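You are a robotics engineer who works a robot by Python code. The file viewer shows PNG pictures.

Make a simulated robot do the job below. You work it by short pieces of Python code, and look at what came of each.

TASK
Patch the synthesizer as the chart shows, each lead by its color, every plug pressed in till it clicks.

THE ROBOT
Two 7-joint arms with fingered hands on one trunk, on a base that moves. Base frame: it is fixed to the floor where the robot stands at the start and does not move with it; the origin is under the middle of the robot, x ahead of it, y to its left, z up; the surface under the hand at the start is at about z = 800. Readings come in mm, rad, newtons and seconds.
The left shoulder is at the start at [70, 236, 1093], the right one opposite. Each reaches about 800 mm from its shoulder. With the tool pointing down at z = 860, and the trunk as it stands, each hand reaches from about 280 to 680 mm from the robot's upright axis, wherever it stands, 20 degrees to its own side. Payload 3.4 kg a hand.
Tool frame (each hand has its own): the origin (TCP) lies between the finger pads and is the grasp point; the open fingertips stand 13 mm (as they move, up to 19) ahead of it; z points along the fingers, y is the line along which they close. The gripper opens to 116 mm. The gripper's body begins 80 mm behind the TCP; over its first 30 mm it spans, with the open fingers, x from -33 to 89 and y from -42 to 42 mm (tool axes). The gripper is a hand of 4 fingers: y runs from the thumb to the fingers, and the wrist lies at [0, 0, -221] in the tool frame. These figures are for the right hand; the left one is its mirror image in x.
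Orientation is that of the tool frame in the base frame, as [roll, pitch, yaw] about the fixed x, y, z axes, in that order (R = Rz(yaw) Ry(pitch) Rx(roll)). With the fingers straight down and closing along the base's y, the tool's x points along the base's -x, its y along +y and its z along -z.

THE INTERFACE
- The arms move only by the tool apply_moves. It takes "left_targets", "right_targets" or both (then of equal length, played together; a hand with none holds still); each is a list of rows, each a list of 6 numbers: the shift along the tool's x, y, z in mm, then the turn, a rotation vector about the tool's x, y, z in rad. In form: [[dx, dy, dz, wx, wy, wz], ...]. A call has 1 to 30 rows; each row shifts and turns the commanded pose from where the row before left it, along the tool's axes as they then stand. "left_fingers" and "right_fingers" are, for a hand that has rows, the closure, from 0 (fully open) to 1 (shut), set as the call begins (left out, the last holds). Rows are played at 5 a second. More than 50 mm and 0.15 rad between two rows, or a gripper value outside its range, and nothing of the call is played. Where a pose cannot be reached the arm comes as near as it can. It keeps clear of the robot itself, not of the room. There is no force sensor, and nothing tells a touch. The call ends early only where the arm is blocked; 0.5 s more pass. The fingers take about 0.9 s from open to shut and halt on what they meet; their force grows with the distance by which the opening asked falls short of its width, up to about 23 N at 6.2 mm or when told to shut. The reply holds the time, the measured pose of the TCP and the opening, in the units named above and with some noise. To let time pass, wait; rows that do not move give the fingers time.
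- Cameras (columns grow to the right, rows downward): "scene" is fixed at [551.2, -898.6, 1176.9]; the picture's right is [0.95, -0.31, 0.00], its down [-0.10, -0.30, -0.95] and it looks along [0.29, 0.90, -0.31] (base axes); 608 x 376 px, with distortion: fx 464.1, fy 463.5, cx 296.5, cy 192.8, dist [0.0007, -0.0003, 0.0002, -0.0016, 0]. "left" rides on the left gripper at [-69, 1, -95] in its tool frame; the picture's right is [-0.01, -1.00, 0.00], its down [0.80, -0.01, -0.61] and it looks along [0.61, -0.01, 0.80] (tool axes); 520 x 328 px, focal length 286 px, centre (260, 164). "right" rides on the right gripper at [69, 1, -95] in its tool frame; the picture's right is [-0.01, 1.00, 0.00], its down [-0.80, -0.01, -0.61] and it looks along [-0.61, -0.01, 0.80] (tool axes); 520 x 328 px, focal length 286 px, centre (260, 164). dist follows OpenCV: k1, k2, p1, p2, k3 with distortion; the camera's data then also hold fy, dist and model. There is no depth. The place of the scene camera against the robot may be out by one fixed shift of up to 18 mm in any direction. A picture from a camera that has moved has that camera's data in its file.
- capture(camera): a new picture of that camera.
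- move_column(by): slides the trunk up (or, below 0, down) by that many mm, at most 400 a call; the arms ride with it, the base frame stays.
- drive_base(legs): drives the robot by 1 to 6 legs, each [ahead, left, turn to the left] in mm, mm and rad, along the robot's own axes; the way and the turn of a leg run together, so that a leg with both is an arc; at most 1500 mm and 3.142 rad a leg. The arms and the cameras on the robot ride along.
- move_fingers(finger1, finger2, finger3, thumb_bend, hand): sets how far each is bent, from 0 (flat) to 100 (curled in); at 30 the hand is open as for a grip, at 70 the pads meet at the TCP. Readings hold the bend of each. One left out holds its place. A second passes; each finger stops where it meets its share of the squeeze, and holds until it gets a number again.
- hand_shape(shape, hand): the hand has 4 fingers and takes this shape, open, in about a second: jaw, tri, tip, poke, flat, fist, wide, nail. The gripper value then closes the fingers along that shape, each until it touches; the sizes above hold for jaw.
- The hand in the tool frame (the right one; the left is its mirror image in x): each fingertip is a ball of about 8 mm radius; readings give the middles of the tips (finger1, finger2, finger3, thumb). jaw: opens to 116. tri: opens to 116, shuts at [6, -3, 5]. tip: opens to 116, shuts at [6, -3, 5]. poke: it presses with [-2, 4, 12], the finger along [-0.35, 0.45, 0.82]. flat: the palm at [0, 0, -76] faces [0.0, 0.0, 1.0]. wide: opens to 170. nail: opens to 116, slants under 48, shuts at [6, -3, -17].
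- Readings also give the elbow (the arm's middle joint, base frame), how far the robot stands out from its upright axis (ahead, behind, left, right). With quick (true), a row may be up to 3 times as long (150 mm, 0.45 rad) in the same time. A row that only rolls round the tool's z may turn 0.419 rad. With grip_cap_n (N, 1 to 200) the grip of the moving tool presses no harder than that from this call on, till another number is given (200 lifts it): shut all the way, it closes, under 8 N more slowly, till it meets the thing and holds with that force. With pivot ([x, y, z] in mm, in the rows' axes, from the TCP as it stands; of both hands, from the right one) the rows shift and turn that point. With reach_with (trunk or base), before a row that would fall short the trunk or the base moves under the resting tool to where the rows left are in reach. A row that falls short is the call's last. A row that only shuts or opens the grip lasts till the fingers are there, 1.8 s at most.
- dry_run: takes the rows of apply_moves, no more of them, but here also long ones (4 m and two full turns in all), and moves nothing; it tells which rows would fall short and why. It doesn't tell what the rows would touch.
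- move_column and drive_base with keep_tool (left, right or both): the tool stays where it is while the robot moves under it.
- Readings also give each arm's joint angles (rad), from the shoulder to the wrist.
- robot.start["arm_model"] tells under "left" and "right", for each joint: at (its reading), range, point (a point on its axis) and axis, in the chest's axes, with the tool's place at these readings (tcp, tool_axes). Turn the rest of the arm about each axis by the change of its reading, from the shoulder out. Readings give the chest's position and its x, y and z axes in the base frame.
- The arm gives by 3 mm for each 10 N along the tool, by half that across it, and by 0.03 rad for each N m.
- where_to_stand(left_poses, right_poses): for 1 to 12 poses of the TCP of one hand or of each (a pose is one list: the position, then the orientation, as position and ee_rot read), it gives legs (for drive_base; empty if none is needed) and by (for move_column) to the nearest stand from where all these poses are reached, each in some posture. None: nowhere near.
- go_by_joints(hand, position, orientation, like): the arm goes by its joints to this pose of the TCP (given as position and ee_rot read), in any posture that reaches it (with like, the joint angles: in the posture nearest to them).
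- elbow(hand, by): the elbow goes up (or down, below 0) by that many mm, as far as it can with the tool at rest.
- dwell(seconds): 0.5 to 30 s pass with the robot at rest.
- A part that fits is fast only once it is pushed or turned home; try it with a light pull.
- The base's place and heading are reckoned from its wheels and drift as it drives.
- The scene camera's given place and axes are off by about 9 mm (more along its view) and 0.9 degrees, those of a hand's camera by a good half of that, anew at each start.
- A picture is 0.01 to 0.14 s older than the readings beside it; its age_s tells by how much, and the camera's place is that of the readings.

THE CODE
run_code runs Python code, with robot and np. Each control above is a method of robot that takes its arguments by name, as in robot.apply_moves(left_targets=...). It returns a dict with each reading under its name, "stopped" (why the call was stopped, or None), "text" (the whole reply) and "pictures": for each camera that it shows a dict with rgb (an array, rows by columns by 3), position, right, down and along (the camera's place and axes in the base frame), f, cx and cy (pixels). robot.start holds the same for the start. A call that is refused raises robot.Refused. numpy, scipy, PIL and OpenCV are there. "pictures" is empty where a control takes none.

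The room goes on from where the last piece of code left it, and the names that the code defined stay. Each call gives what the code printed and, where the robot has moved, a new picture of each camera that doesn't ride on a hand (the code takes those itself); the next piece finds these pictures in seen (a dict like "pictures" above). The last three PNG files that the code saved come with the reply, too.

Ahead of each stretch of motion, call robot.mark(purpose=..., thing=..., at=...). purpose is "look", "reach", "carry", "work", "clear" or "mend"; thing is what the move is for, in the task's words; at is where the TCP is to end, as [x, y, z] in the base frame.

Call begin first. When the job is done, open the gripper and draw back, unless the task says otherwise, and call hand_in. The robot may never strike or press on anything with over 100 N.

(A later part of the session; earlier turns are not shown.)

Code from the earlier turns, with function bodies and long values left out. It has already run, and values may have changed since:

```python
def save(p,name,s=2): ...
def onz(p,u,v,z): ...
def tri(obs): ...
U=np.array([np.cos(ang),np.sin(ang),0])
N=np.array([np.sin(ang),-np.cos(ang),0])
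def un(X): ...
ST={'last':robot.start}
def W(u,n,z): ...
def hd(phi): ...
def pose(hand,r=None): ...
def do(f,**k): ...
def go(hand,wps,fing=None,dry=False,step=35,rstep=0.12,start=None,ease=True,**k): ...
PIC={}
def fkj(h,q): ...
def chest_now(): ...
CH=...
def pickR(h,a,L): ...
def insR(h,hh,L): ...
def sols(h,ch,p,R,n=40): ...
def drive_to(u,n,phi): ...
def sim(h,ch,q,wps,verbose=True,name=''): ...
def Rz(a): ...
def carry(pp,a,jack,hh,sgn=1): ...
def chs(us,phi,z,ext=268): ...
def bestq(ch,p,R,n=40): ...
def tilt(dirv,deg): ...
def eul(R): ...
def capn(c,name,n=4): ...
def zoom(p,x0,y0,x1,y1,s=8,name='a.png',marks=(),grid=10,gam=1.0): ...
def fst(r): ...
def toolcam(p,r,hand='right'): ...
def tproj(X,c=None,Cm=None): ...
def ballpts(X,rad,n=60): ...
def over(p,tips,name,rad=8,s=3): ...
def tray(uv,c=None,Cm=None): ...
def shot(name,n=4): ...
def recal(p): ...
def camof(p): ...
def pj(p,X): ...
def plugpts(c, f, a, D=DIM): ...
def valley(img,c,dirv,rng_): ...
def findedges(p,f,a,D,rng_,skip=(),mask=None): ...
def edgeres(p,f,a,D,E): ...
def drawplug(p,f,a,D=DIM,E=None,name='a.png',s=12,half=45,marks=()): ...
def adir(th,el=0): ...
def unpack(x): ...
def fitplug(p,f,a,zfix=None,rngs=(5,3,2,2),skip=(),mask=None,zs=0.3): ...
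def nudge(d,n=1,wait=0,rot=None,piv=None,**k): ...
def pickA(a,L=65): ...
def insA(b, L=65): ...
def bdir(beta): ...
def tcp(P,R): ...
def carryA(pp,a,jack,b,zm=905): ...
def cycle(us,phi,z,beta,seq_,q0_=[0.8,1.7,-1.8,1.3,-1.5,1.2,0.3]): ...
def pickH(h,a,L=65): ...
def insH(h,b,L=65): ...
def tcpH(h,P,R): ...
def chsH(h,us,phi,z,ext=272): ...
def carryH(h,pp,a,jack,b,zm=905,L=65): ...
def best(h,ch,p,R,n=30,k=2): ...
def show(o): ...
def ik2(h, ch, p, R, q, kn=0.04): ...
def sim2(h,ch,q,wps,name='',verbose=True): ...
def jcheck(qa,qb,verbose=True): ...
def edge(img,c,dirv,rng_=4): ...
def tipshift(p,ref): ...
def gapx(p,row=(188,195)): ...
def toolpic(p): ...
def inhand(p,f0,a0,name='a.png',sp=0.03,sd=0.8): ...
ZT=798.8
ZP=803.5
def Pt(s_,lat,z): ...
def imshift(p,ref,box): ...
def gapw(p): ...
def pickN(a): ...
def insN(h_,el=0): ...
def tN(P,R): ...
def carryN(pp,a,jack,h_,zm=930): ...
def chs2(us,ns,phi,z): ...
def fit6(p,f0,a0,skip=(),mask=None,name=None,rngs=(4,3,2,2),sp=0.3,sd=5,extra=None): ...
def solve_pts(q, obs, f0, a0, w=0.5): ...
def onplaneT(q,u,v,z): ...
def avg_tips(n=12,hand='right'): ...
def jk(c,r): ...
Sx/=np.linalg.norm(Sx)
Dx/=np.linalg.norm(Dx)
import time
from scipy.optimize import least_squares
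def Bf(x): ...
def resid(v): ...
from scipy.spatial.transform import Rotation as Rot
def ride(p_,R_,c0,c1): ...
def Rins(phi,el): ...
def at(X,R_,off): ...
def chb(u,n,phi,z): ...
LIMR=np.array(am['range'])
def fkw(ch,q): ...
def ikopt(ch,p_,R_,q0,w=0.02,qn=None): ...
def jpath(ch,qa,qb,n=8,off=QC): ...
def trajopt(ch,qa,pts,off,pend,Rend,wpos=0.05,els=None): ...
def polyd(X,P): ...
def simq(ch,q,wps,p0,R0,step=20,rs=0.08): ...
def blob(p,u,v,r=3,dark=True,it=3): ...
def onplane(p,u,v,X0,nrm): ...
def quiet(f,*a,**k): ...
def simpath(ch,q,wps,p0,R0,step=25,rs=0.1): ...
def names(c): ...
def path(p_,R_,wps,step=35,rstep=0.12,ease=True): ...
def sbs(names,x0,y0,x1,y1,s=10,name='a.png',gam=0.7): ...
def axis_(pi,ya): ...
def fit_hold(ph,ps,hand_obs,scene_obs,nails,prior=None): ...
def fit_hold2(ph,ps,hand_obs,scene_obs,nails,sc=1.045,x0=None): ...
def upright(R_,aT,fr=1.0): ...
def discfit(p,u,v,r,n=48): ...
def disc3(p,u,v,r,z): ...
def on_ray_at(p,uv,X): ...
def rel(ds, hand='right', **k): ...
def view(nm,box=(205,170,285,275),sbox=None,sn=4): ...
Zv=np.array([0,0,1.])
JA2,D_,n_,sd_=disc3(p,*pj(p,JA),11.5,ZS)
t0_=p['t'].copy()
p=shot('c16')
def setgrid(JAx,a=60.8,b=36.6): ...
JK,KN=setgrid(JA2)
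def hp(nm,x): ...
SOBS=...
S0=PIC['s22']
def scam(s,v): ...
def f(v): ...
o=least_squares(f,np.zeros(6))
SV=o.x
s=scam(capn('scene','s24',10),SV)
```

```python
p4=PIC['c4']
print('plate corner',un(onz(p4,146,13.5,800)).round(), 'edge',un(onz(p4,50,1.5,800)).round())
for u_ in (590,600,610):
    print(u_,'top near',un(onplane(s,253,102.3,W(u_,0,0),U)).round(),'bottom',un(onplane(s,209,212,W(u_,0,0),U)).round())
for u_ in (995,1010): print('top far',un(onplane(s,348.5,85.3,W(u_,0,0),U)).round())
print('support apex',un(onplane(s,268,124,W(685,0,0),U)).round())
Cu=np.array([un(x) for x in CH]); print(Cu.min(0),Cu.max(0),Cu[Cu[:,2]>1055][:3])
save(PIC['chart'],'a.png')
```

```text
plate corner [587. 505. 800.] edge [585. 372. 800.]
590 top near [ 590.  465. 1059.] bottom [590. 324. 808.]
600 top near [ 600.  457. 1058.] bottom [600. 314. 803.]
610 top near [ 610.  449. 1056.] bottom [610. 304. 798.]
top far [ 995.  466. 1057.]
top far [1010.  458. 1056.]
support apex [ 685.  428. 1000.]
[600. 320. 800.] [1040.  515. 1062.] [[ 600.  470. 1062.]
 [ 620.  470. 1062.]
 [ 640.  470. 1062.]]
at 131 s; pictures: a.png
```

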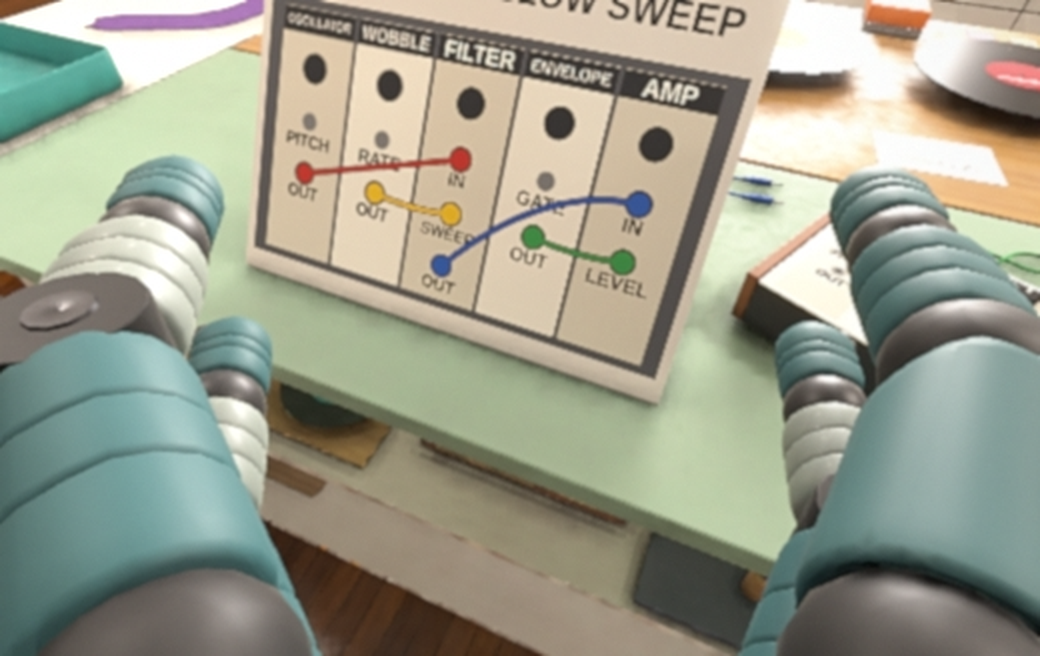

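```python
pts_=[]
for u_ in np.arange(587,1000,12.):
    for t in np.linspace(0,1,16): pts_.append(W(u_,326+141*t,806+253*t))
for u_ in (685,897):
    for t in np.linspace(0,1,12): pts_.append(W(u_,487-59*t,800+200*t))
CH=np.array(pts_)
def segdist(a,b,Pts):
    d=b-a; t=np.clip((Pts-a)@d/(d@d),0,1); return np.linalg.norm(a+t[:,None]*d-Pts,axis=1).min()
def clr(ch,q):
    a,b,P_=fkw(ch,q); el_=ch[0]+ch[1]@fkj('right',q)[2][3]
    return np.array([segdist(P_[1],P_[3],CH),segdist(P_[3],P_[5],CH),segdist(P_[5],a,CH)])
def ikclr(ch,p_,R_,q0,wc=1.0):
    def f(q):
        a,b,P_=fkw(ch,q); e=np.r_[(a-p_)/5,Rot.from_matrix(b@R_.T).as_rotvec()*60]
        m=np.minimum(q-LIMR[:,0],LIMR[:,1]-q); c=segdist(P_[3],P_[5],CH)
        return np.r_[e,0.1*np.exp(-2.5*m),wc*0.3*np.exp(-(c-50)/25)]
    o=least_squares(f,np.clip(q0,LIMR[:,0]+.01,LIMR[:,1]-.01),bounds=(LIMR[:,0],LIMR[:,1]),max_nfev=60); q=o.x
    return q,np.linalg.norm(o.fun[:6]),np.minimum(q-LIMR[:,0],LIMR[:,1]-q).min()
aR=hd(195)
Rp=pickN(aR); NT=np.array([-19,0,-17.2])
pP=W(656,538,ZT+11.5); wp=at(pP,Rp,NT); print(un(wp[0]),un(Rp[:,0]))
for (u_,n_,phi) in [(575,-8,35.6),(575,-6,50),(575,0,60),(575,8,70),(520,0,60),(520,8,70),(630,0,60),(630,8,70),(680,0,60),(680,8,70)]:
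    out=[]
    for z in (1420,1330,1240):
        ch=chb(u_,n_,phi,z); qq,e,m=ikclr(ch,*wp,np.array([0.8,1.7,-1.6,1.4,1.7,-0.7,2.0]))
        out.append('z%d e%.2f m%.2f c%s'%(z,e,m,clr(ch,qq)[1:].round()))
    ch=chb(u_,n_,phi,1425); ins=[]
    for k,ph in (('fin',-24),('oout',-10)):
        qq,e,m=ikopt(ch,*at(JK[k],Rins(ph,10),[-65,0,-5]),np.array([-0.3,0.5,-0.6,1.3,2.0,1.3,0.8])); ins.append('%s %.2f/%.2f'%(k,e,m))
    print(u_,n_,phi,' | '.join(out),ins)
```

```text
[660.92 556.35 793.1 ] [0.26 0.97 0.  ]
575 -8 35.6 z1420 e3.64 m0.17 c[33. 67.] | z1330 e0.01 m0.14 c[57. 73.] | z1240 e0.02 m0.36 c[58. 73.] ['fin 0.00/0.66', 'oout 0.00/0.74']
575 -6 50 z1420 e0.01 m0.40 c[61. 73.] | z1330 e0.00 m0.34 c[72. 73.] | z1240 e0.00 m0.29 c[71. 73.] ['fin 0.00/0.44', 'oout 0.00/0.63']
575 0 60 z1420 e0.00 m0.50 c[73. 73.] | z1330 e0.00 m0.27 c[78. 73.] | z1240 e0.00 m0.24 c[74. 73.] ['fin 0.00/0.31', 'oout 0.00/0.48']
575 8 70 z1420 e0.00 m0.41 c[79. 73.] | z1330 e0.00 m0.20 c[82. 73.] | z1240 e0.00 m0.19 c[80. 73.] ['fin 0.00/0.22', 'oout 0.00/0.35']
520 0 60 z1420 e0.01 m0.48 c[67. 73.] | z1330 e0.00 m0.27 c[77. 73.] | z1240 e0.01 m0.21 c[75. 73.] ['fin 0.00/0.40', 'oout 0.00/0.60']
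520 8 70 z1420 e0.00 m0.43 c[76. 73.] | z1330 e0.00 m0.18 c[81. 73.] | z1240 e0.00 m0.17 c[80. 73.] ['fin 0.00/0.29', 'oout 0.00/0.46']
630 0 60 z1420 e0.01 m0.53 c[75. 73.] | z1330 e0.00 m0.31 c[78. 73.] | z1240 e0.00 m0.32 c[71. 73.] ['fin 0.00/0.28', 'oout 0.00/0.39']
630 8 70 z1420 e0.00 m0.47 c[80. 73.] | z1330 e0.00 m0.24 c[82. 73.] | z1240 e0.00 m0.25 c[81. 73.] ['fin 0.00/0.22', 'oout 0.00/0.29']
680 0 60 z1420 e0.00 m0.47 c[76. 73.] | z1330 e0.00 m0.38 c[76. 73.] | z1240 e0.00 m0.38 c[74. 73.] ['fin 0.00/0.30', 'oout 0.00/0.37']
680 8 70 z1420 e0.00 m0.65 c[80. 73.] | z1330 e0.00 m0.30 c[82. 73.] | z1240 e0.00 m0.36 c[80. 73.] ['fin 0.00/0.23', 'oout 0.00/0.29']
at 131 s; pictures: none, as the robot has not moved
```

```python
ch1=chest_now(); ch2=chb(575,-2,58,ch1[0][2]); q=np.array(ST['last']['right_joint angles']); pp,R=pose('right')
qp,e,m=ikclr(ch2,*wp,np.array([0.8,1.7,-1.6,1.4,1.7,-0.7,2.0])); print('pick',qp.round(2),e,m,clr(ch2,qp))
wh=at(W(645,585,890),Rp,NT)
Qs,e,m=simpath(ch2,qp,[wh],*wp); qh=Qs[-1]; print('hover',qh.round(2),m,clr(ch2,qh))
back=[(pp-30*Dx+15*Zv,R),(pp-45*Dx+120*Zv,Rins(-20,40))]
Qs,e,m=simpath(ch1,q,back,pp,R); qb=Qs[-1]; print('back',qb.round(2),e,m)
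jpath(ch1,qb,qh,8,off=np.array([0,0,0.]))
print([clr(ch1,qb+(qh-qb)*t).round() for t in np.linspace(0,1,6)])
print([clr(chb(575,-5,35.6+22.4*t,1422),qh).round() for t in np.linspace(0,1,5)])
```

```text
pick [ 0.86  0.82 -2.02  0.93  1.77 -0.51  2.44] 0.006568558438571793 0.5472651508896478 [224.28  70.27  73.44]
hover [ 1.06  1.06 -2.03  1.16  1.72 -0.64  2.41] 0.5304180941167331 [290.92 138.72 136.41]
back [-0.26  1.6  -1.41  2.28  2.63  1.51  1.27] 2.0923438485280504e-05 0.2328944769804897
0.00 Q [ 267.  382. 1005.] el 40 z [-0.26  0.72 -0.64] x [-0.22  0.6   0.77] elb [ 202.  342. 1399.]
0.12 Q [316. 406. 959.] el 45 z [-0.04  0.7  -0.71] x [-0.36  0.65  0.66] elb [ 204.  340. 1381.]
0.25 Q [366. 425. 923.] el 49 z [ 0.17  0.64 -0.75] x [-0.42  0.74  0.53] elb [ 210.  343. 1363.]
0.38 Q [412. 439. 894.] el 51 z [ 0.34  0.53 -0.78] x [-0.4   0.83  0.38] elb [ 220.  350. 1347.]
0.50 Q [446. 450. 871.] el 54 z [ 0.44  0.38 -0.81] x [-0.32  0.91  0.25] elb [ 234.  360. 1334.]
0.62 Q [464. 465. 854.] el 59 z [ 0.46  0.23 -0.86] x [-0.22  0.97  0.14] elb [ 252.  373. 1325.]
0.75 Q [464. 489. 844.] el 67 z [ 0.38  0.1  -0.92] x [-0.14  0.99  0.05] elb [ 272.  389. 1322.]
0.88 Q [447. 527. 848.] el 77 z [ 0.22  0.02 -0.98] x [-0.1   0.99 -0.  ] elb [ 294.  405. 1325.]
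code86:19: RuntimeWarning: invalid value encountered in arcsin
  print('%.2f'%t,'Q',un(a+b@off).round(),'el %.0f'%np.degrees(np.arcsin(-z[2])),'z',z.round(2),'x',x.round(2),'elb',un(pts[3]).round())
1.00 Q [417. 579. 873.] el nan z [-0. -0. -1.] x [-0.13  0.99 -0.  ] elb [ 317.  420. 1334.]
[array([484., 367., 321.]), array([477., 323., 241.]), array([462., 277., 178.]), array([438., 233., 157.]), array([410., 201., 181.]), array([388., 207., 204.])]
[array([391., 212., 209.]), array([360., 177., 173.]), array([333., 152., 147.]), array([309., 140., 138.]), array([292., 137., 133.])]
at 131 s; pictures: none, as the robot has not moved
```

```python
def search_path(ch,q0,p0,R0,make,x0,sig,qgoal,n=150,seed=0,extra=None,step=35,rs=0.12,verbose=True):
    rng=np.random.default_rng(seed); best_=None
    def cost(x):
        wps=make(x); Qs,e,m=simpath(ch,q0,wps,p0,R0,step=step,rs=rs)
        dq=np.abs(np.diff(np.vstack([q0,Qs]),axis=0))
        c=50*min(e,0.2)+3*max(0,0.3-m)+0.5*np.linalg.norm((Qs[-1]-qgoal)*np.array([1,1,1,1,1.5,1.5,1.5]))+3*max(0,dq.max()-0.25)+0.03*len(Qs)
        if extra: c+=extra(x,wps,Qs)
        return c,Qs,e,m,dq.max()
    x=np.array(x0,float); c0=cost(x); best_=(c0[0],x,c0)
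    for i in range(n):
        sc=1.0 if i<n*0.5 else 0.4
        xx=(best_[1] if i>n*0.25 else np.array(x0,float))+rng.normal(size=len(x))*np.array(sig)*sc
        c=cost(xx)
        if c[0]<best_[0]: best_=(c[0],xx,c)
    c,x,(cc,Qs,e,m,dm)=best_
    if verbose: print('cost %.2f'%c,x.round(),'q',Qs[-1].round(2),'e %.3f m %.2f dq %.2f n %d'%(e,m,dm,len(Qs)))
    return x,Qs
wh2=at(W(645,600,960),Rp,NT)
Qs,e,m=simpath(ch2,qp,[wh2],*wp); qh2=Qs[-1]; ph1,Rh1=ride(*wh2,ch2,ch1); print(qh2.round(2),un(ph1),un(Rh1[:,0]))
def make(x):
    return [(pp-30*Dx+20*Zv,R),(W(x[0],x[1],max(x[2],990)),Rins(x[3],x[4])),(W(x[5],x[6],max(x[7],990)),Rins(x[8],min(x[9],90))),(ph1,Rh1)]
t0=time.time()
x,Qs=search_path(ch1,q,pp,R,make,[290,400,1010,-15,40,370,500,1010,-10,65],[40,30,20,20,10,40,40,20,20,10],qh2,n=200); print(time.time()-t0)
print(Qs.round(2))
```

```text
[ 1.26  1.24 -2.04  1.36  1.63 -0.8   2.45] [411.51 593.18 942.8 ] [-0.13  0.99 -0.  ]
cost 5.60 [415. 467. 952. -44.  30. 425. 493. 990. -52.  57.] q [ 0.39  0.01  0.89  1.36  2.85  1.62 -1.68] e 0.000 m 0.01 dq 0.27 n 20
21.36130928993225
[[-0.2   1.07 -1.37  1.61  2.57  1.57  1.33]
 [-0.21  1.08 -1.38  1.67  2.56  1.63  1.32]
 [-0.17  1.1  -1.34  1.78  2.64  1.67  1.23]
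 [-0.12  1.1  -1.29  1.86  2.72  1.71  1.15]
 [-0.07  1.09 -1.24  1.92  2.81  1.77  1.06]
 [-0.19  1.01 -0.98  1.95  2.79  1.8   0.89]
 [-0.11  0.96 -0.94  1.96  2.85  1.87  0.81]
 [-0.1   0.85 -0.81  1.95  2.83  1.93  0.67]
 [-0.24  0.78 -0.56  2.    2.84  1.85  0.54]
 [-0.33  0.65 -0.33  2.03  2.84  1.78  0.37]
 [-0.36  0.48 -0.13  2.04  2.85  1.73  0.18]
 [-0.33  0.29  0.04  2.03  2.85  1.7  -0.03]
 [-0.3   0.17  0.17  2.01  2.85  1.62 -0.29]
 [-0.23  0.04  0.31  1.97  2.85  1.57 -0.56]
 [-0.13 -0.07  0.45  1.91  2.85  1.54 -0.83]
 [-0.   -0.13  0.59  1.84  2.84  1.54 -1.08]
 [ 0.12 -0.16  0.72  1.75  2.83  1.55 -1.29]
 [ 0.24 -0.14  0.82  1.64  2.81  1.57 -1.46]
 [ 0.33 -0.09  0.88  1.52  2.8   1.59 -1.6 ]
 [ 0.39  0.01  0.89  1.36  2.85  1.62 -1.68]]
at 131 s; pictures: none, as the robot has not moved
```

```python
HPTS=np.array([[x_,y_,z_] for x_ in (-27,27) for y_,z_ in ((0,5),(45,5),(-45,5),(68,-40),(-68,-40))]+[[-47,0,-82],[-47,0,-115],[89,0,-90]],float)
def jlow(ch,qa,qb,n=12):
    out=[]
    for t in np.linspace(0,1,n+1):
        a,b,_=fkw(ch,qa+(qb-qa)*t); X=a+HPTS@b.T; out.append(np.r_[un(a),X[:,2].min()])
    return np.array(out)
for zb,eb,zh in [(1020,30,1020),(1040,30,1040),(1040,45,1040),(1060,30,1000),(1020,25,1060),(1000,25,1080)]:
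    back=[(pp-30*Dx+20*Zv,R),(W(262,385,zb),Rins(-20,eb))]
    Qs,e,m=simpath(ch1,q,back,pp,R); qb=Qs[-1]
    wh2=at(W(645,610,zh),Rp,NT); Qs,e2,m2=simpath(ch2,qp,[wh2],*wp); qh2=Qs[-1]
    L_=jlow(ch1,qb,qh2); i=L_[:,3].argmin(); print(zb,eb,zh,'m',round(m,2),round(m2,2),qb.round(2),qh2.round(2),'low',L_[i].round(),'clr',min(clr(ch1,qb+(qh2-qb)*t).min() for t in np.linspace(0,1,7)).round())
```

```text
1020 30 1020 m 0.29 0.47 [-0.28  1.51 -1.42  2.23  2.54  1.72  1.27] [ 1.4   1.36 -2.01  1.49  1.59 -0.97  2.45] low [501. 491. 942. 901.] clr 116.0
1040 30 1040 m 0.21 0.45 [-0.29  1.57 -1.43  2.3   2.54  1.73  1.28] [ 1.45  1.4  -2.    1.53  1.57 -1.03  2.46] low [503. 489. 960. 919.] clr 107.0
1040 45 1040 m 0.08 0.45 [-0.27  1.82 -1.41  2.43  2.67  1.37  1.33] [ 1.45  1.4  -2.    1.53  1.57 -1.03  2.46] low [470. 471. 969. 934.] clr 126.0
1060 30 1000 m 0.14 0.49 [-0.3   1.64 -1.43  2.38  2.54  1.75  1.29] [ 1.35  1.32 -2.02  1.44  1.61 -0.91  2.44] low [497. 502. 933. 900.] clr 123.0
1020 25 1060 m 0.2 0.44 [-0.28  1.43 -1.43  2.17  2.5   1.81  1.25] [ 1.49  1.44 -1.98  1.57  1.56 -1.09  2.46] low [466. 485. 960. 915.] clr 102.0
1000 25 1080 m 0.22 0.43 [-0.27  1.37 -1.42  2.08  2.5   1.78  1.25] [ 1.53  1.47 -1.96  1.61  1.55 -1.15  2.46] low [476. 494. 954. 910.] clr 100.0
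at 131 s; pictures: none, as the robot has not moved
```

```python
print(ST['last']['right_shape'])
back=[(pp-12*Dx+6*Zv,R),(pp-38*Dx+30*Zv,R),(W(262,385,1030),Rins(-20,32))]
robot.mark(purpose='clear',thing='blue plug in AMP IN',at=list(np.round(back[-1][0],1)))
r=do(robot.apply_moves,right_targets=[[0,0,0,0,0,0]],right_fingers=0.66)
print(r['t'],r['right_shape'],r['right_fingertips'])
p=shot('c17'); save(p,'c17.png')
```

```text
fingers
132.4 nail [[19.5, 27.3, -16.5], [-18.9, 27.3, -16.5], [-19.2, -26.1, -15.9], [18.8, -25.0, -16.4]]
at 132 s; pictures: scene, c17.png
```

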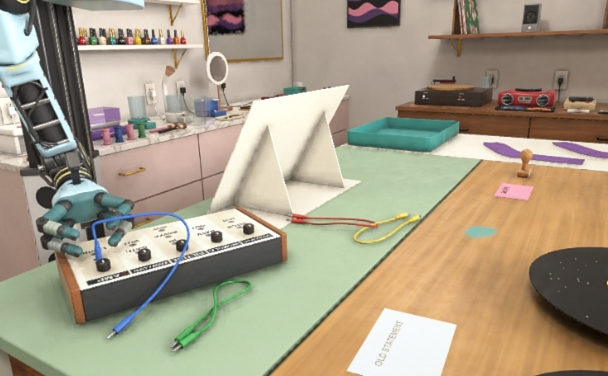

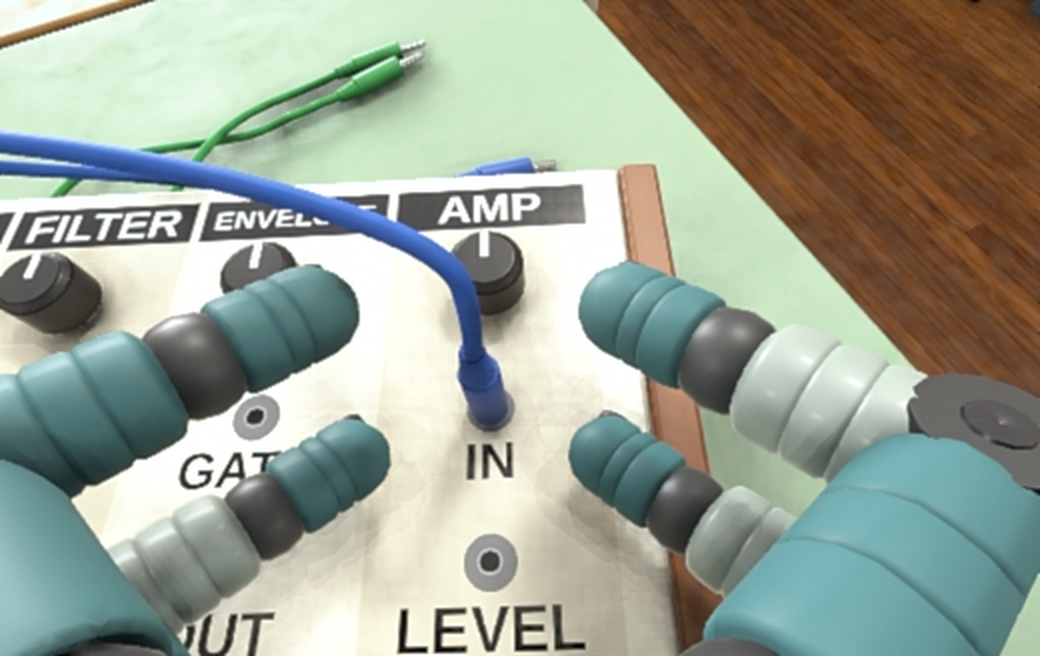

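```python
go('right',back,step=35)
pp,R=pose('right'); qb=np.array(ST['last']['right_joint angles']); ch1=chest_now()
wh2=at(W(645,610,1045),Rp,NT); Qs,e2,m2=simpath(ch2,qp,[wh2],*wp); qh2=Qs[-1]; ph1,Rh1=ride(*wh2,ch2,chb(575,-8,35.6,ch2[0][2]))
print(jlow(ch1,qb,qh2,8).round()); print(min(clr(ch1,qb+(qh2-qb)*t).min() for t in np.linspace(0,1,9)))
p=shot('c18'); save(p,'c18.png')
```

```text
t 134.3 stopped None base [441.6, 368.5, -0.269] chest [443.9, 370.1, 1421.2]
right p [ 443.8 -134.7 1029.8] un [ 260.13  383.97 1029.8 ] gap 39.9 q [-0.33, 1.573, -1.388, 2.288, 2.557, 1.686, 1.292] elb un [ 200.17  341.86 1392.7 ]
 err [-2.1  -0.38 -0.2 ] [ 0.32 -0.17 -0.15]
[[ 259.  384. 1031. 1005.]
 [ 332.  424.  990.  954.]
 [ 405.  455.  970.  929.]
 [ 464.  475.  962.  920.]
 [ 502.  488.  959.  919.]
 [ 513.  505.  960.  924.]
 [ 498.  530.  966.  939.]
 [ 461.  565.  987.  970.]
 [ 408.  603. 1028. 1023.]]
108.71809008106321
at 134 s; pictures: scene, c18.png
```

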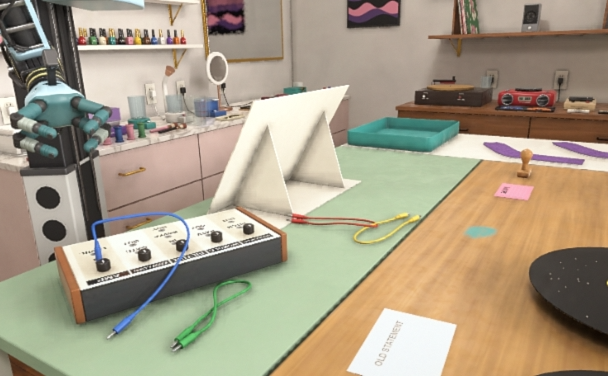

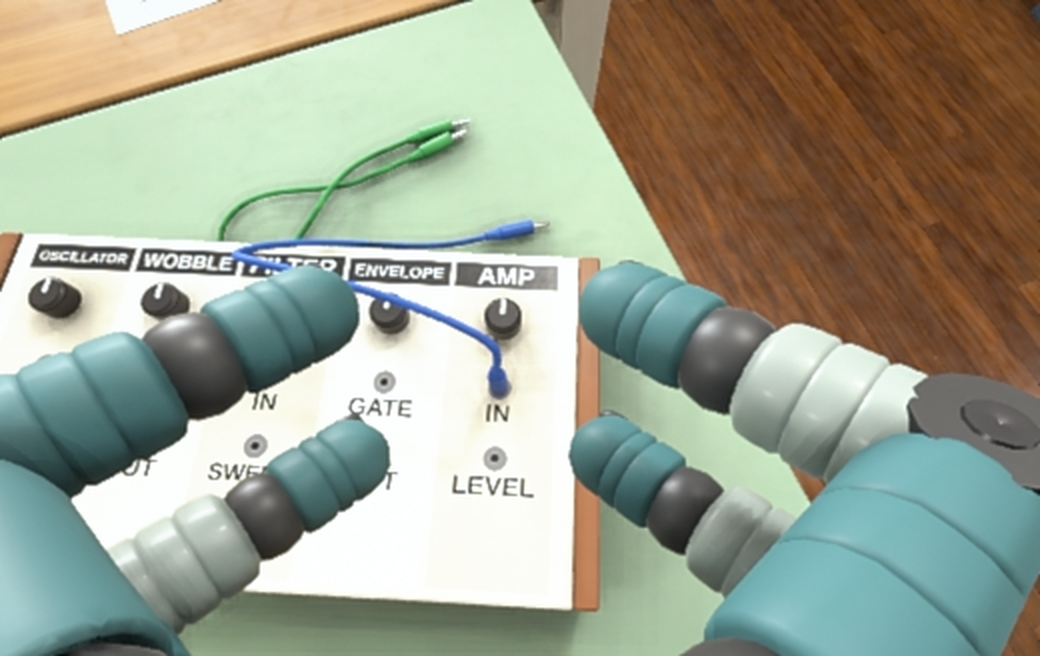

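```python
def gbj(pt,Rt,like):
    r=do(robot.go_by_joints,hand='right',position=[float(x) for x in pt],orientation=[float(x) for x in eul(Rt)],like=[float(x) for x in like])
    print('t',r['t'],r['stopped'],r['right_joint angles'],un(np.array(r['right_position'])).round(1),un(pt).round(1)); return r
robot.mark(purpose='reach',thing='red lead, first plug',at=list(np.round(wp[0],1)))
r=gbj(ph1,Rh1,qh2)
if r['stopped'] is None:
    p=shot('r0'); save(p,'r0.png')
    drive_to(575,-2,58)
    p=shot('r1'); save(p,'r1.png')
```

```text
t 137.3 None [1.25, 1.442, -1.758, 1.555, 1.536, -1.061, 2.445] [ 405.   603.2 1027.5] [ 404.1  603.3 1027.8]
[ 4.39 -4.81] 0.39117304763960303
t 139.1 stopped None base [445.9, 365.6, 0.109] chest [447.9, 364.2, 1422.3]
left p [ 950.   752.6 1431.1] un [1211.92   12.97 1431.1 ] gap 115.7 q [1.3, 1.731, -1.187, 2.089, -1.052, 0.253, -1.995] elb un [ 898.31 -404.27 1439.6 ]
right p [ 898.1  -85.6 1026.6] un [ 644.08  631.72 1026.6 ] gap 40.0 q [1.25, 1.442, -1.758, 1.553, 1.534, -1.063, 2.447] elb un [ 414.2   491.49 1401.5 ]
base un [576.61  -3.51   0.  ] 57.24523996692597 [592.0, 263.0, 571.0, 574.0]
at 139 s; pictures: scene, r0.png, r1.png
```

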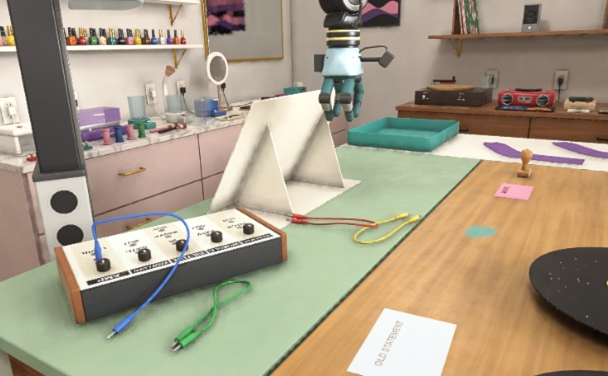

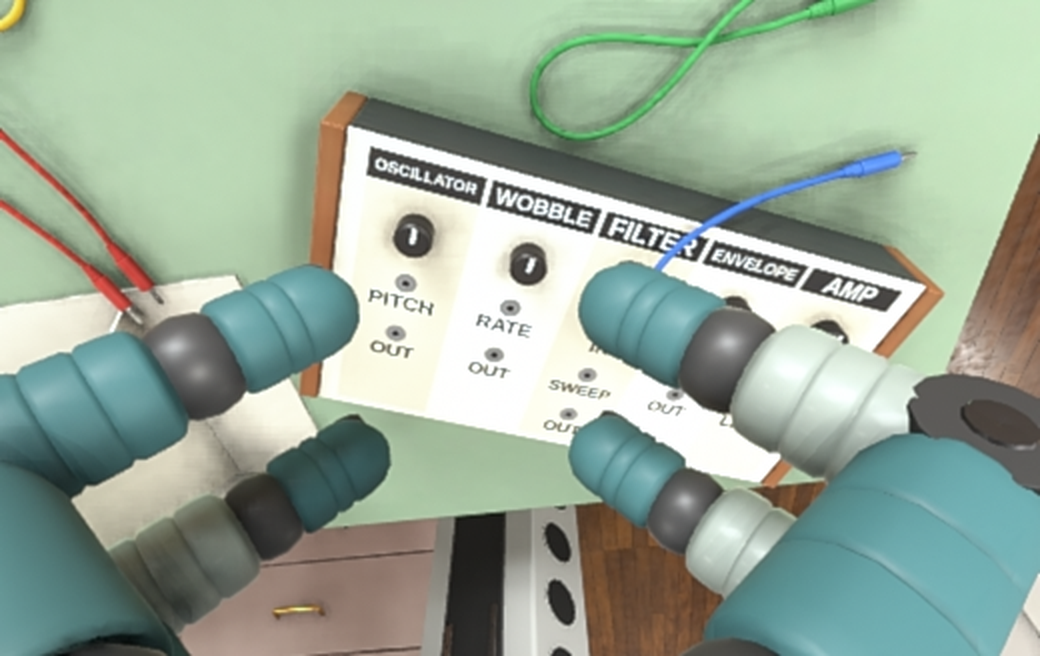

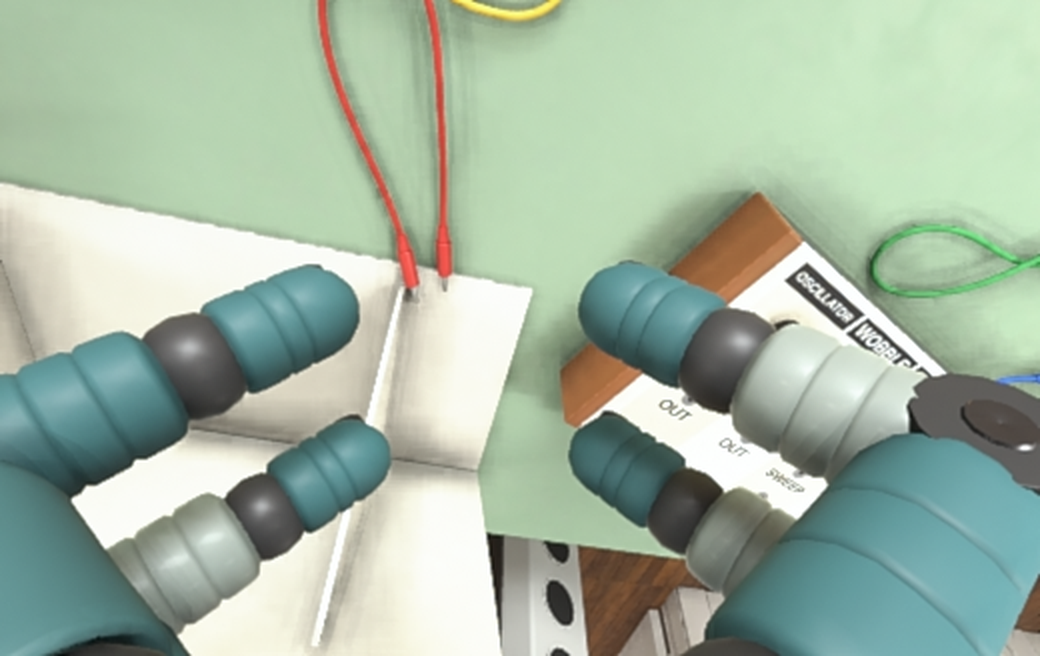

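```python
p=PIC['r1']; zoom(p,185,85,250,160,s=13,name='a.png',grid=5)
for nm,uv,z in [('front',(222.4,136.3),804),('rel end',(222,114.3),803.5),('cord',(221.3,75),806),('Rb front',(205.5,142.5),805),('plate corner',(265.5,144.5),800),('support foot',(200.5,144.5),800)]:
    print(nm,un(onz(p,*uv,z)).round(1))
ch2=chest_now(); q=np.array(ST['last']['right_joint angles']); pp,R=pose('right')
f_=onz(p,222.4,136.3,803.8); e_=onz(p,222,114.3,803.8); aR=(f_-e_)/np.linalg.norm(f_-e_); print(un(aR),np.linalg.norm(f_-e_))
Rp=pickN(aR); pP=f_-32*aR; pP[2]=ZT+11.5; wp=at(pP,Rp,NT); wh=at(pP+38*Zv-8*aR,Rp,NT)
Qs,e,m=simpath(ch2,q,[wh,wp],pp,R); print(Qs[-1].round(2),e,m,[clr(ch2,x).round() for x in Qs[-4:]])
```

```text
zoom a.png px = 185-0.5+X/13, 85-0.5+Y/13
front [649.6 501.4 804. ]
rel end [655.5 532.7 803.5]
cord [664.5 582.6 806. ]
Rb front [669.6 487.1 805. ]
plate corner [590.8 499.9 800. ]
support foot [676.  478.8 800. ]
[-0.18 -0.98  0.  ] 32.14096148875752
[ 0.78  0.84 -1.87  0.96  1.62 -0.54  2.57] 4.584017195481092e-05 0.3428143253920064 [array([276., 100.,  96.]), array([258.,  86.,  82.]), array([241.,  76.,  74.]), array([224.,  66.,  69.])]
at 139 s; pictures: a.png
```

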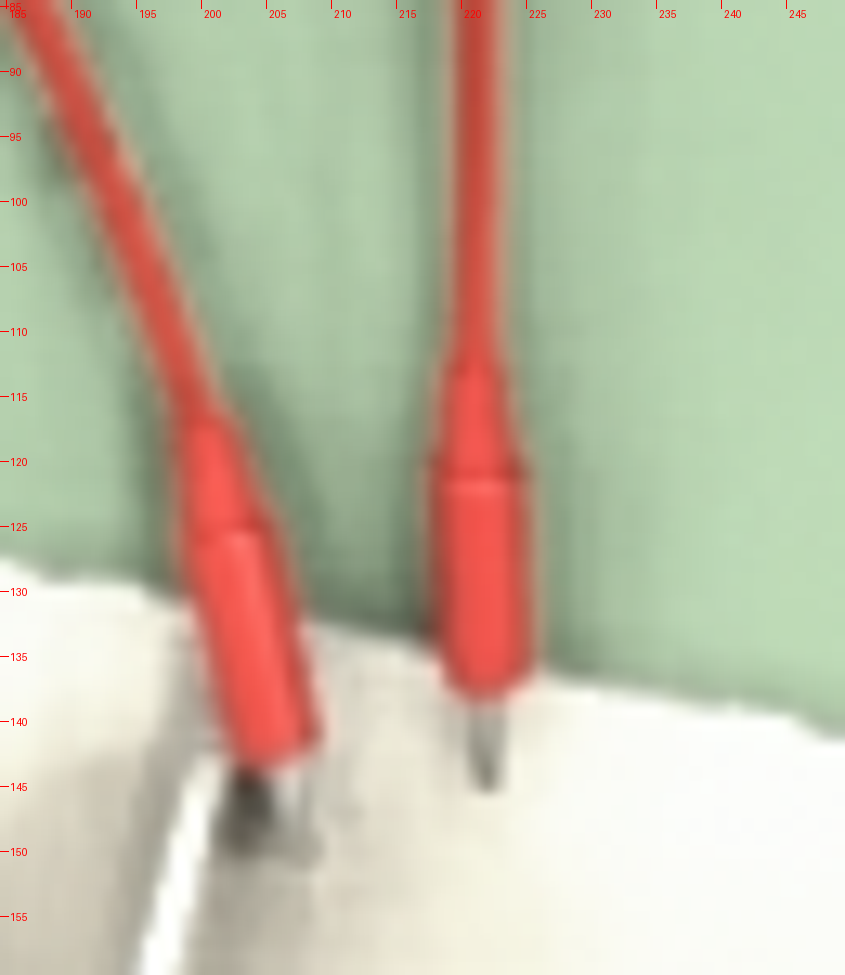

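```python
CH=CH+4*U-5*N
f_=onz(p,221.7,136.6,803.8); e_=onz(p,221,112,803.8); aR=(f_-e_)/np.linalg.norm(f_-e_); print(un(aR),np.linalg.norm(f_-e_))
Rp=pickN(aR); pP=f_-32*aR; pP[2]=ZT+11.5; wp=at(pP,Rp,NT); wh=at(pP+32*Zv-14*aR,Rp,NT)
robot.mark(purpose='reach',thing='red lead, first plug',at=list(np.round(wp[0],1)))
go('right',[wh],fing=0.84,step=35)
p=shot('r2'); save(p,'r2.png'); print(ST['last']['right_fingertips'],clr(chest_now(),np.array(ST['last']['right_joint angles'])))
```

```text
[-0.19 -0.98  0.  ] 35.75467419621236
t 141.2 stopped None base [446.0, 365.6, 0.109] chest [447.9, 365.4, 1420.5]
right p [868.7 -20.2 827.2] un [662.39 562.39 827.2 ] gap 17.8 q [0.871, 0.965, -1.883, 1.127, 1.548, -0.602, 2.62] elb un [ 504.35  479.96 1298.3 ]
 err [-1.52  1.31  2.1 ] [0.05 0.11 0.43]
[[19.0, 16.3, -17.0], [-19.1, 17.0, -17.3], [-18.6, -17.4, -17.6], [18.4, -16.7, -17.4]] [255.61  91.27  88.75]
at 141 s; pictures: scene, r2.png
```

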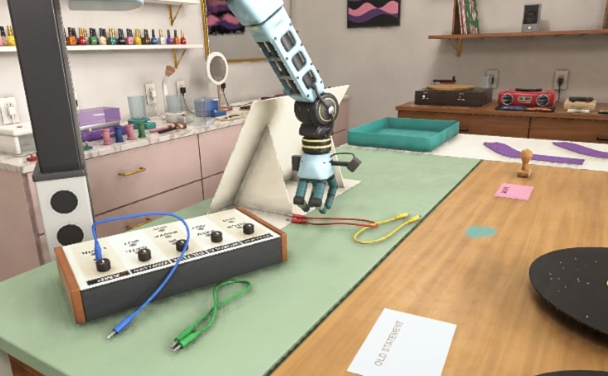

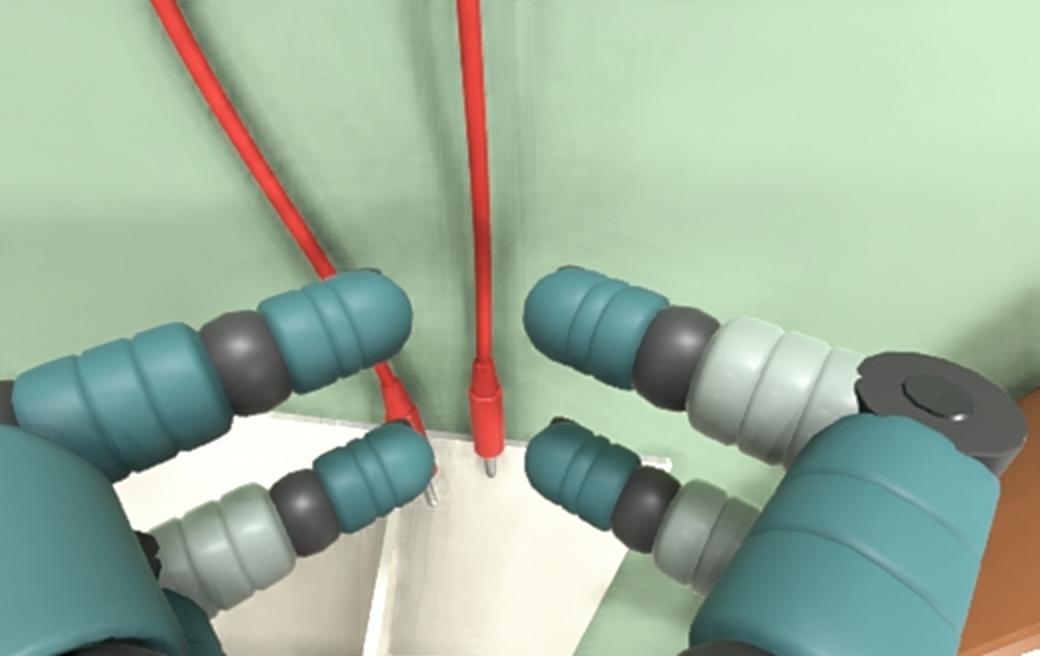

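```python
zoom(p,222,170,266,245,s=13,name='a.png',grid=5)
o=fitplug(p,f_,aR,zfix=ZP)
print(o)
```

```text
zoom a.png px = 222-0.5+X/13, 170-0.5+Y/13
fit [651.21 506.63 806.67] -102.1 rms 0.63 {'sideA': 14, 'sideB': 14, 'front': 17, 'shoulder': 17, 'tip': 11}
(array([824.91,  16.09, 806.67]), array([-0.78,  0.63,  0.  ]), {'sideA': [(0, array([234.14, 194.67]), array([ 0.99, -0.1 ])), (1, array([233.87, 196.96]), array([ 0.99, -0.1 ])), (2, array([234.33, 199.15]), array([ 0.99, -0.1 ])), (3, array([234.56, 201.32]), array([ 0.99, -0.1 ])), (4, array([234.77, 203.48]), array([ 0.99, -0.1 ])), (5, array([234.98, 205.6 ]), array([ 0.99, -0.1 ])), (6, array([234.95, 207.72]), array([ 0.99, -0.1 ])), (7, array([235.4 , 209.77]), array([ 0.99, -0.1 ])), (8, array([235.61, 211.81]), array([ 0.99, -0.1 ])), (9, array([235.57, 213.85]), array([ 0.99, -0.1 ])), (10, array([235.53, 215.87]), array([ 0.99, -0.1 ])), (11, array([236.22, 217.78]), array([ 0.99, -0.1 ])), (12, array([236.65, 219.7 ]), array([ 0.99, -0.1 ])), (13, array([236.87, 221.62]), array([ 0.99, -0.1 ]))], 'sideB': [(0, array([249.86, 193.37]), array([ 1.  , -0.05])), (1, array([250.48, 195.59]), array([ 1.  , -0.05])), (2, array([250.34, 197.81]), array([ 1.  , -0.05])), (3, array([250.44, 199.99]), array([ 1.  , -0.05])), (4, array([250.55, 202.14]), array([ 1.  , -0.05])), (5, array([250.66, 204.26]), array([ 1.  , -0.05])), (6, array([250.77, 206.36]), array([ 1.  , -0.05])), (7, array([251.1 , 208.42]), array([ 1.  , -0.05])), (8, array([251.21, 210.46]), array([ 1.  , -0.05])), (9, array([251.31, 212.48]), array([ 1.  , -0.05])), (10, array([251.41, 214.47]), array([ 1.  , -0.05])), (11, array([251.5 , 216.44]), array([ 1.  , -0.05])), (12, array([251.35, 218.39]), array([ 1.  , -0.05])), (13, array([251.2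 , 220.33]), array([ 1.  , -0.05]))], 'front': [(0, array([251.3 , 222.58]), array([0.92, 0.39])), (1, array([251.14, 223.58]), array([0.88, 0.47])), (2, array([250.6 , 224.44]), array([0.79, 0.61])), (3, array([250.21, 225.57]), array([0.68, 0.73])), (4, array([249.31, 226.33]), array([0.57, 0.82])), (5, array([248.36, 227.16]), array([0.45, 0.89])), (6, array([247.17, 227.67]), array([0.33, 0.94])), (7, array([245.9 , 228.03]), array([0.21, 0.98])), (8, array([244.59, 228.24]), array([0.09, 1.  ])), (9, array([243.27, 228.28]), array([-0.03,  1.  ])), (10, array([241.93, 228.38]), array([-0.16,  0.99])), (11, array([240.78, 227.63]), array([-0.29,  0.96])), (12, array([239.64, 227.19]), array([-0.42,  0.91])), (13, array([238.75, 226.42]), array([-0.55,  0.84])), (14, array([237.9 , 225.74]), array([-0.68,  0.73])), (15, array([237.58, 224.68]), array([-0.8,  0.6])), (16, array([237.1 , 223.85]), array([-0.85,  0.53]))], 'shoulder': [(0, array([248.73, 193.15]), array([0.9 , 0.43])), (1, array([248.14, 193.77]), array([0.86, 0.52])), (2, array([247.98, 194.64]), array([0.75, 0.66])), (3, array([247.46, 195.43]), array([0.64, 0.77])), (4, array([246.85, 196.39]), array([0.53, 0.85])), (5, array([245.89, 197.02]), array([0.41, 0.91])), (6, array([244.88, 197.83]), array([0.3 , 0.95])), (7, array([243.58, 197.88]), array([0.19, 0.98])), (8, array([242.31, 197.88]), array([0.08, 1.  ])), (9, array([241.06, 197.87]), array([-0.03,  1.  ])), (10, array([239.81, 197.92]), array([-0.14,  0.99])), (11, array([238.6 , 197.76]), array([-0.26,  0.97])), (12, array([237.67, 196.96]), array([-0.38,  0.92])), (13, array([236.94, 196.13]), array([-0.51,  0.86])), (14, array([236.26, 195.54]), array([-0.64,  0.77])), (15, array([235.68, 194.97]), array([-0.77,  0.64])), (16, array([235.17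, 194.31]), array([-0.83,  0.56]))], 'tip': [(0, array([242.26, 234.67]), array([ 0.98, -0.2 ])), (1, array([242.42, 235.57]), array([ 0.94, -0.35])), (2, array([242.68, 236.52]), array([ 0.78, -0.63])), (3, array([243.29, 237.38]), array([ 0.54, -0.84])), (4, array([244.15, 238.26]), array([ 0.24, -0.97])), (5, array([245.37, 238.38]), array([-0.09, -1.  ])), (6, array([246.54, 238.04]), array([-0.41, -0.91])), (7, array([247.25, 237.03]), array([-0.67, -0.74])), (8, array([247.67, 236.05]), array([-0.87, -0.49])), (9, array([247.78, 235.07]), array([-0.98, -0.2 ])), (10, array([247.82, 234.15]), array([-1.  , -0.05]))]})
at 141 s; pictures: a.png
```

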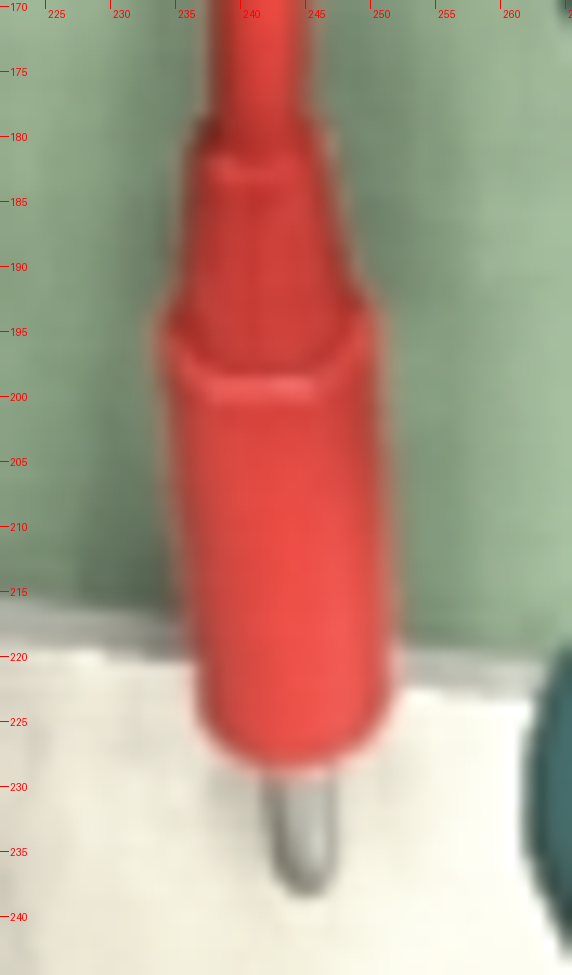

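```python
p1_=PIC['r1']
for nm,a_,b_ in (('tip',(222.0,144.2),(245.1,236.3)),('front',(221.7,136.4),(244.0,223.4)),('shoulder',(221.3,120.3),(242.0,194.7)),('rel',(221,112),(241.3,180))):
    o=tri([(p1_,*a_),(p,*b_)]); print(nm,un(o[0]).round(1),np.round(o[1],1).tolist(),'on ZP',un(onz(p,*b_,ZP)).round(1), 'w',round(p['f']*9.5/np.dot(onz(p,*b_,ZP)-np.array(p['position']),p['along']),1))
for v_ in (150,120,90,50,10):
    row=p['rgb'][v_].astype(float); red=np.clip(row[225:255,0]-row[225:255,1]+20,0,None); red=np.clip(red/red.max(),0,1)
    c_=225+(red*np.arange(30)).sum()/red.sum(); print(v_,round(c_,1),'w px',round(red.sum(),1),un(onz(p,c_,v_,802)).round(1),'w mm at 802',round(red.sum()*np.dot(onz(p,c_,v_,802)-np.array(p['position']),p['along'])/p['f'],2))
```

```text
tip [647.9 488.6 803.4] [[0.1, -0.0], [-0.2, 0.0]] on ZP [647.8 488.8 803.5] w 14.6
front [650.4 500.1 802.5] [[0.0, -0.0], [-0.0, 0.0]] on ZP [650.5 501.2 803.5] w 15.3
shoulder [655.  522.1 800. ] [[-0.1, 0.0], [0.2, -0.0]] on ZP [655.5 525.4 803.5] w 16.7
rel [657.3 534.1 801. ] [[-0.1, 0.0], [0.2, -0.0]] on ZP [657.6 536.3 803.5] w 17.4
150 241.5 w px 6.9 [660.5 555.  802. ] w mm at 802 3.52
120 240.7 w px 7.8 [663.5 572.  802. ] w mm at 802 3.66
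90 239.4 w px 8.5 [666.3 586.6 802. ] w mm at 802 3.75
50 237.0 w px 9.7 [669.8 603.2 802. ] w mm at 802 3.91
10 234.4 w px 10.6 [672.8 617.3 802. ] w mm at 802 3.95
at 141 s; pictures: none, as the robot has not moved
```

```python
sh_=onz(p,242.0,194.7,ZP); fr_=onz(p,244.0,223.4,ZP); a_=(fr_-sh_)/np.linalg.norm(fr_-sh_)
pP=sh_-7.5*a_; cq=W(663.4,571,ZP); aR=(pP-cq)/np.linalg.norm(pP-cq); pP[2]=ZT+11.3
Rp=pickN(aR); wp=at(pP,Rp,NT); print(un(pP),un(aR))
go('right',[at(pP+12*Zv,Rp,NT),wp],step=12,start=(p['t'],p['R']))
p=shot('r3'); save(p,'r3.png'); r=ST['last']; print(r['right_fingertips'],clr(chest_now(),np.array(r['right_joint angles'])))
q_=toolpic(p)
zoom(p,205,180,285,300,s=8,name='a.png',grid=10)
```

```text
[657.06 532.73 810.1 ] [-0.16 -0.99  0.  ]
t 142.7 stopped None base [446.0, 365.6, 0.109] chest [448.0, 365.6, 1420.5]
right p [860.9 -13.2 792.5] un [660.74 552.04 792.5 ] gap 17.8 q [0.775, 0.855, -1.852, 0.972, 1.597, -0.548, 2.601] elb un [ 518.91  468.97 1269.7 ]
 err [ 0.8  -0.08 -0.4 ] [-0.05 -0.11 -0.35]
[[19.0, 16.3, -17.0], [-19.1, 17.0, -17.3], [-18.6, -17.4, -17.6], [18.4, -16.7, -17.4]] [224.59  69.54  74.98]
zoom a.png px = 205-0.5+X/8, 180-0.5+Y/8
at 143 s; pictures: scene, r3.png, a.png
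```

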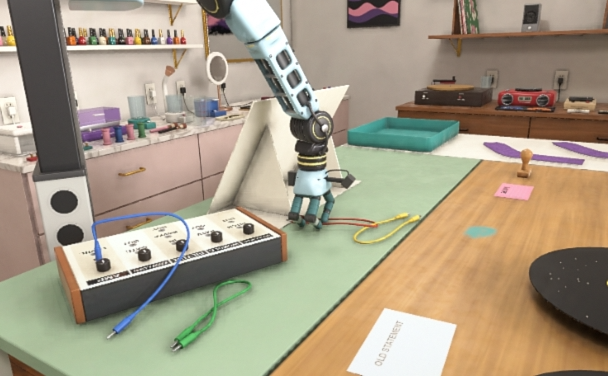

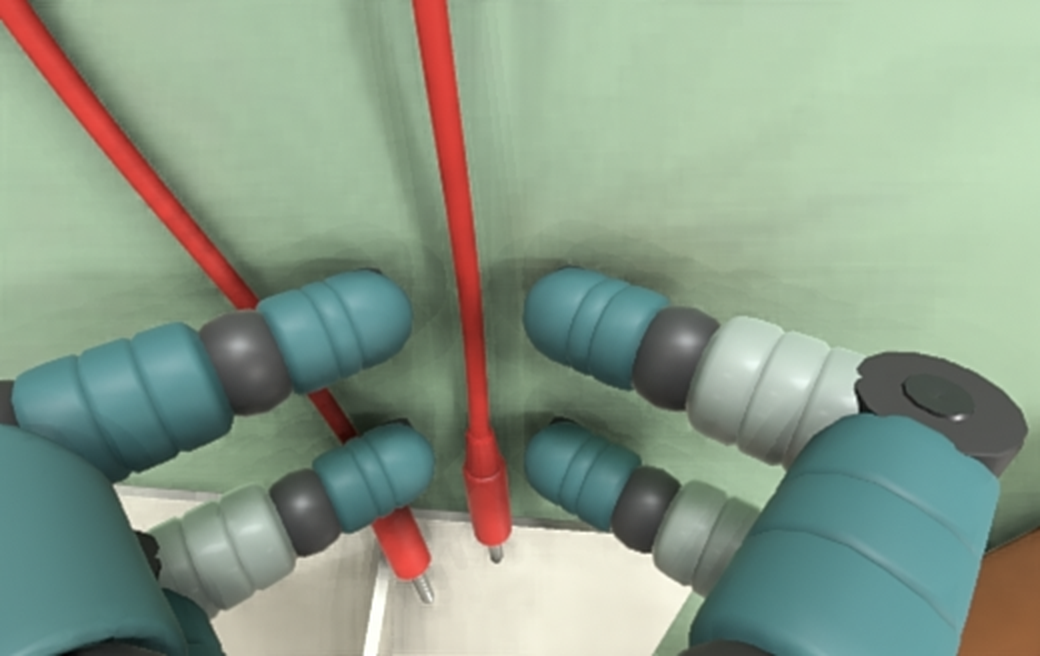

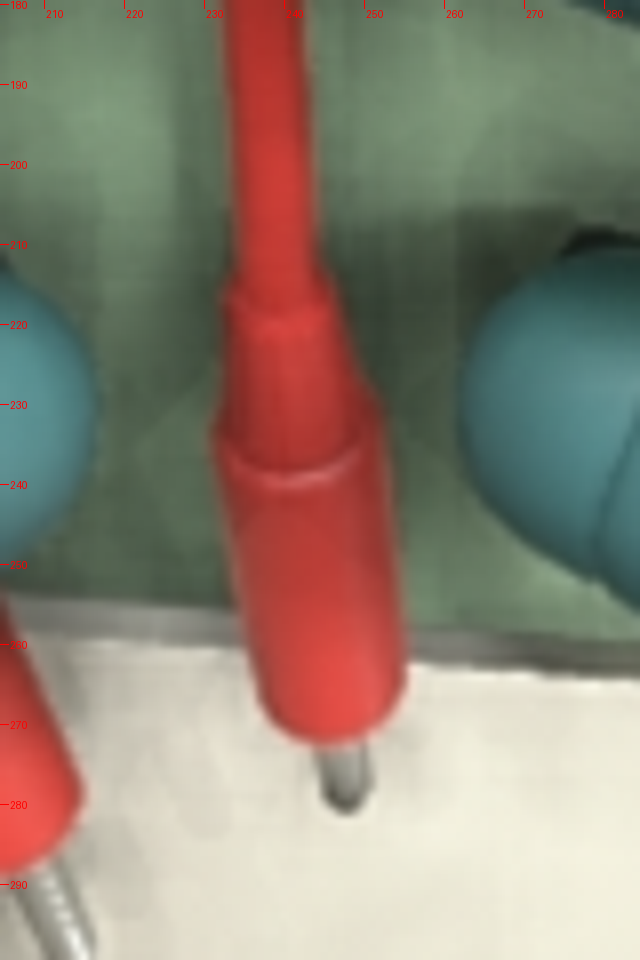

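```python
r=do(robot.apply_moves,right_targets=[[0,0,0,0,0,0]],right_fingers=1.0,grip_cap_n=20)
print(r['t'],r['right_fingertips'],un(np.array(r['right_position'])))
p=shot('r4'); save(p,'r4.png'); zoom(p,205,180,285,300,s=8,name='a.png',grid=10)
```

```text
144.2 [[18.5, 6.5, -16.2], [-18.9, 6.6, -18.4], [-19.2, -6.3, -18.1], [19.1, -5.4, -17.3]] [660.99 552.37 793.  ]
zoom a.png px = 205-0.5+X/8, 180-0.5+Y/8
at 144 s; pictures: scene, r4.png, a.png
```

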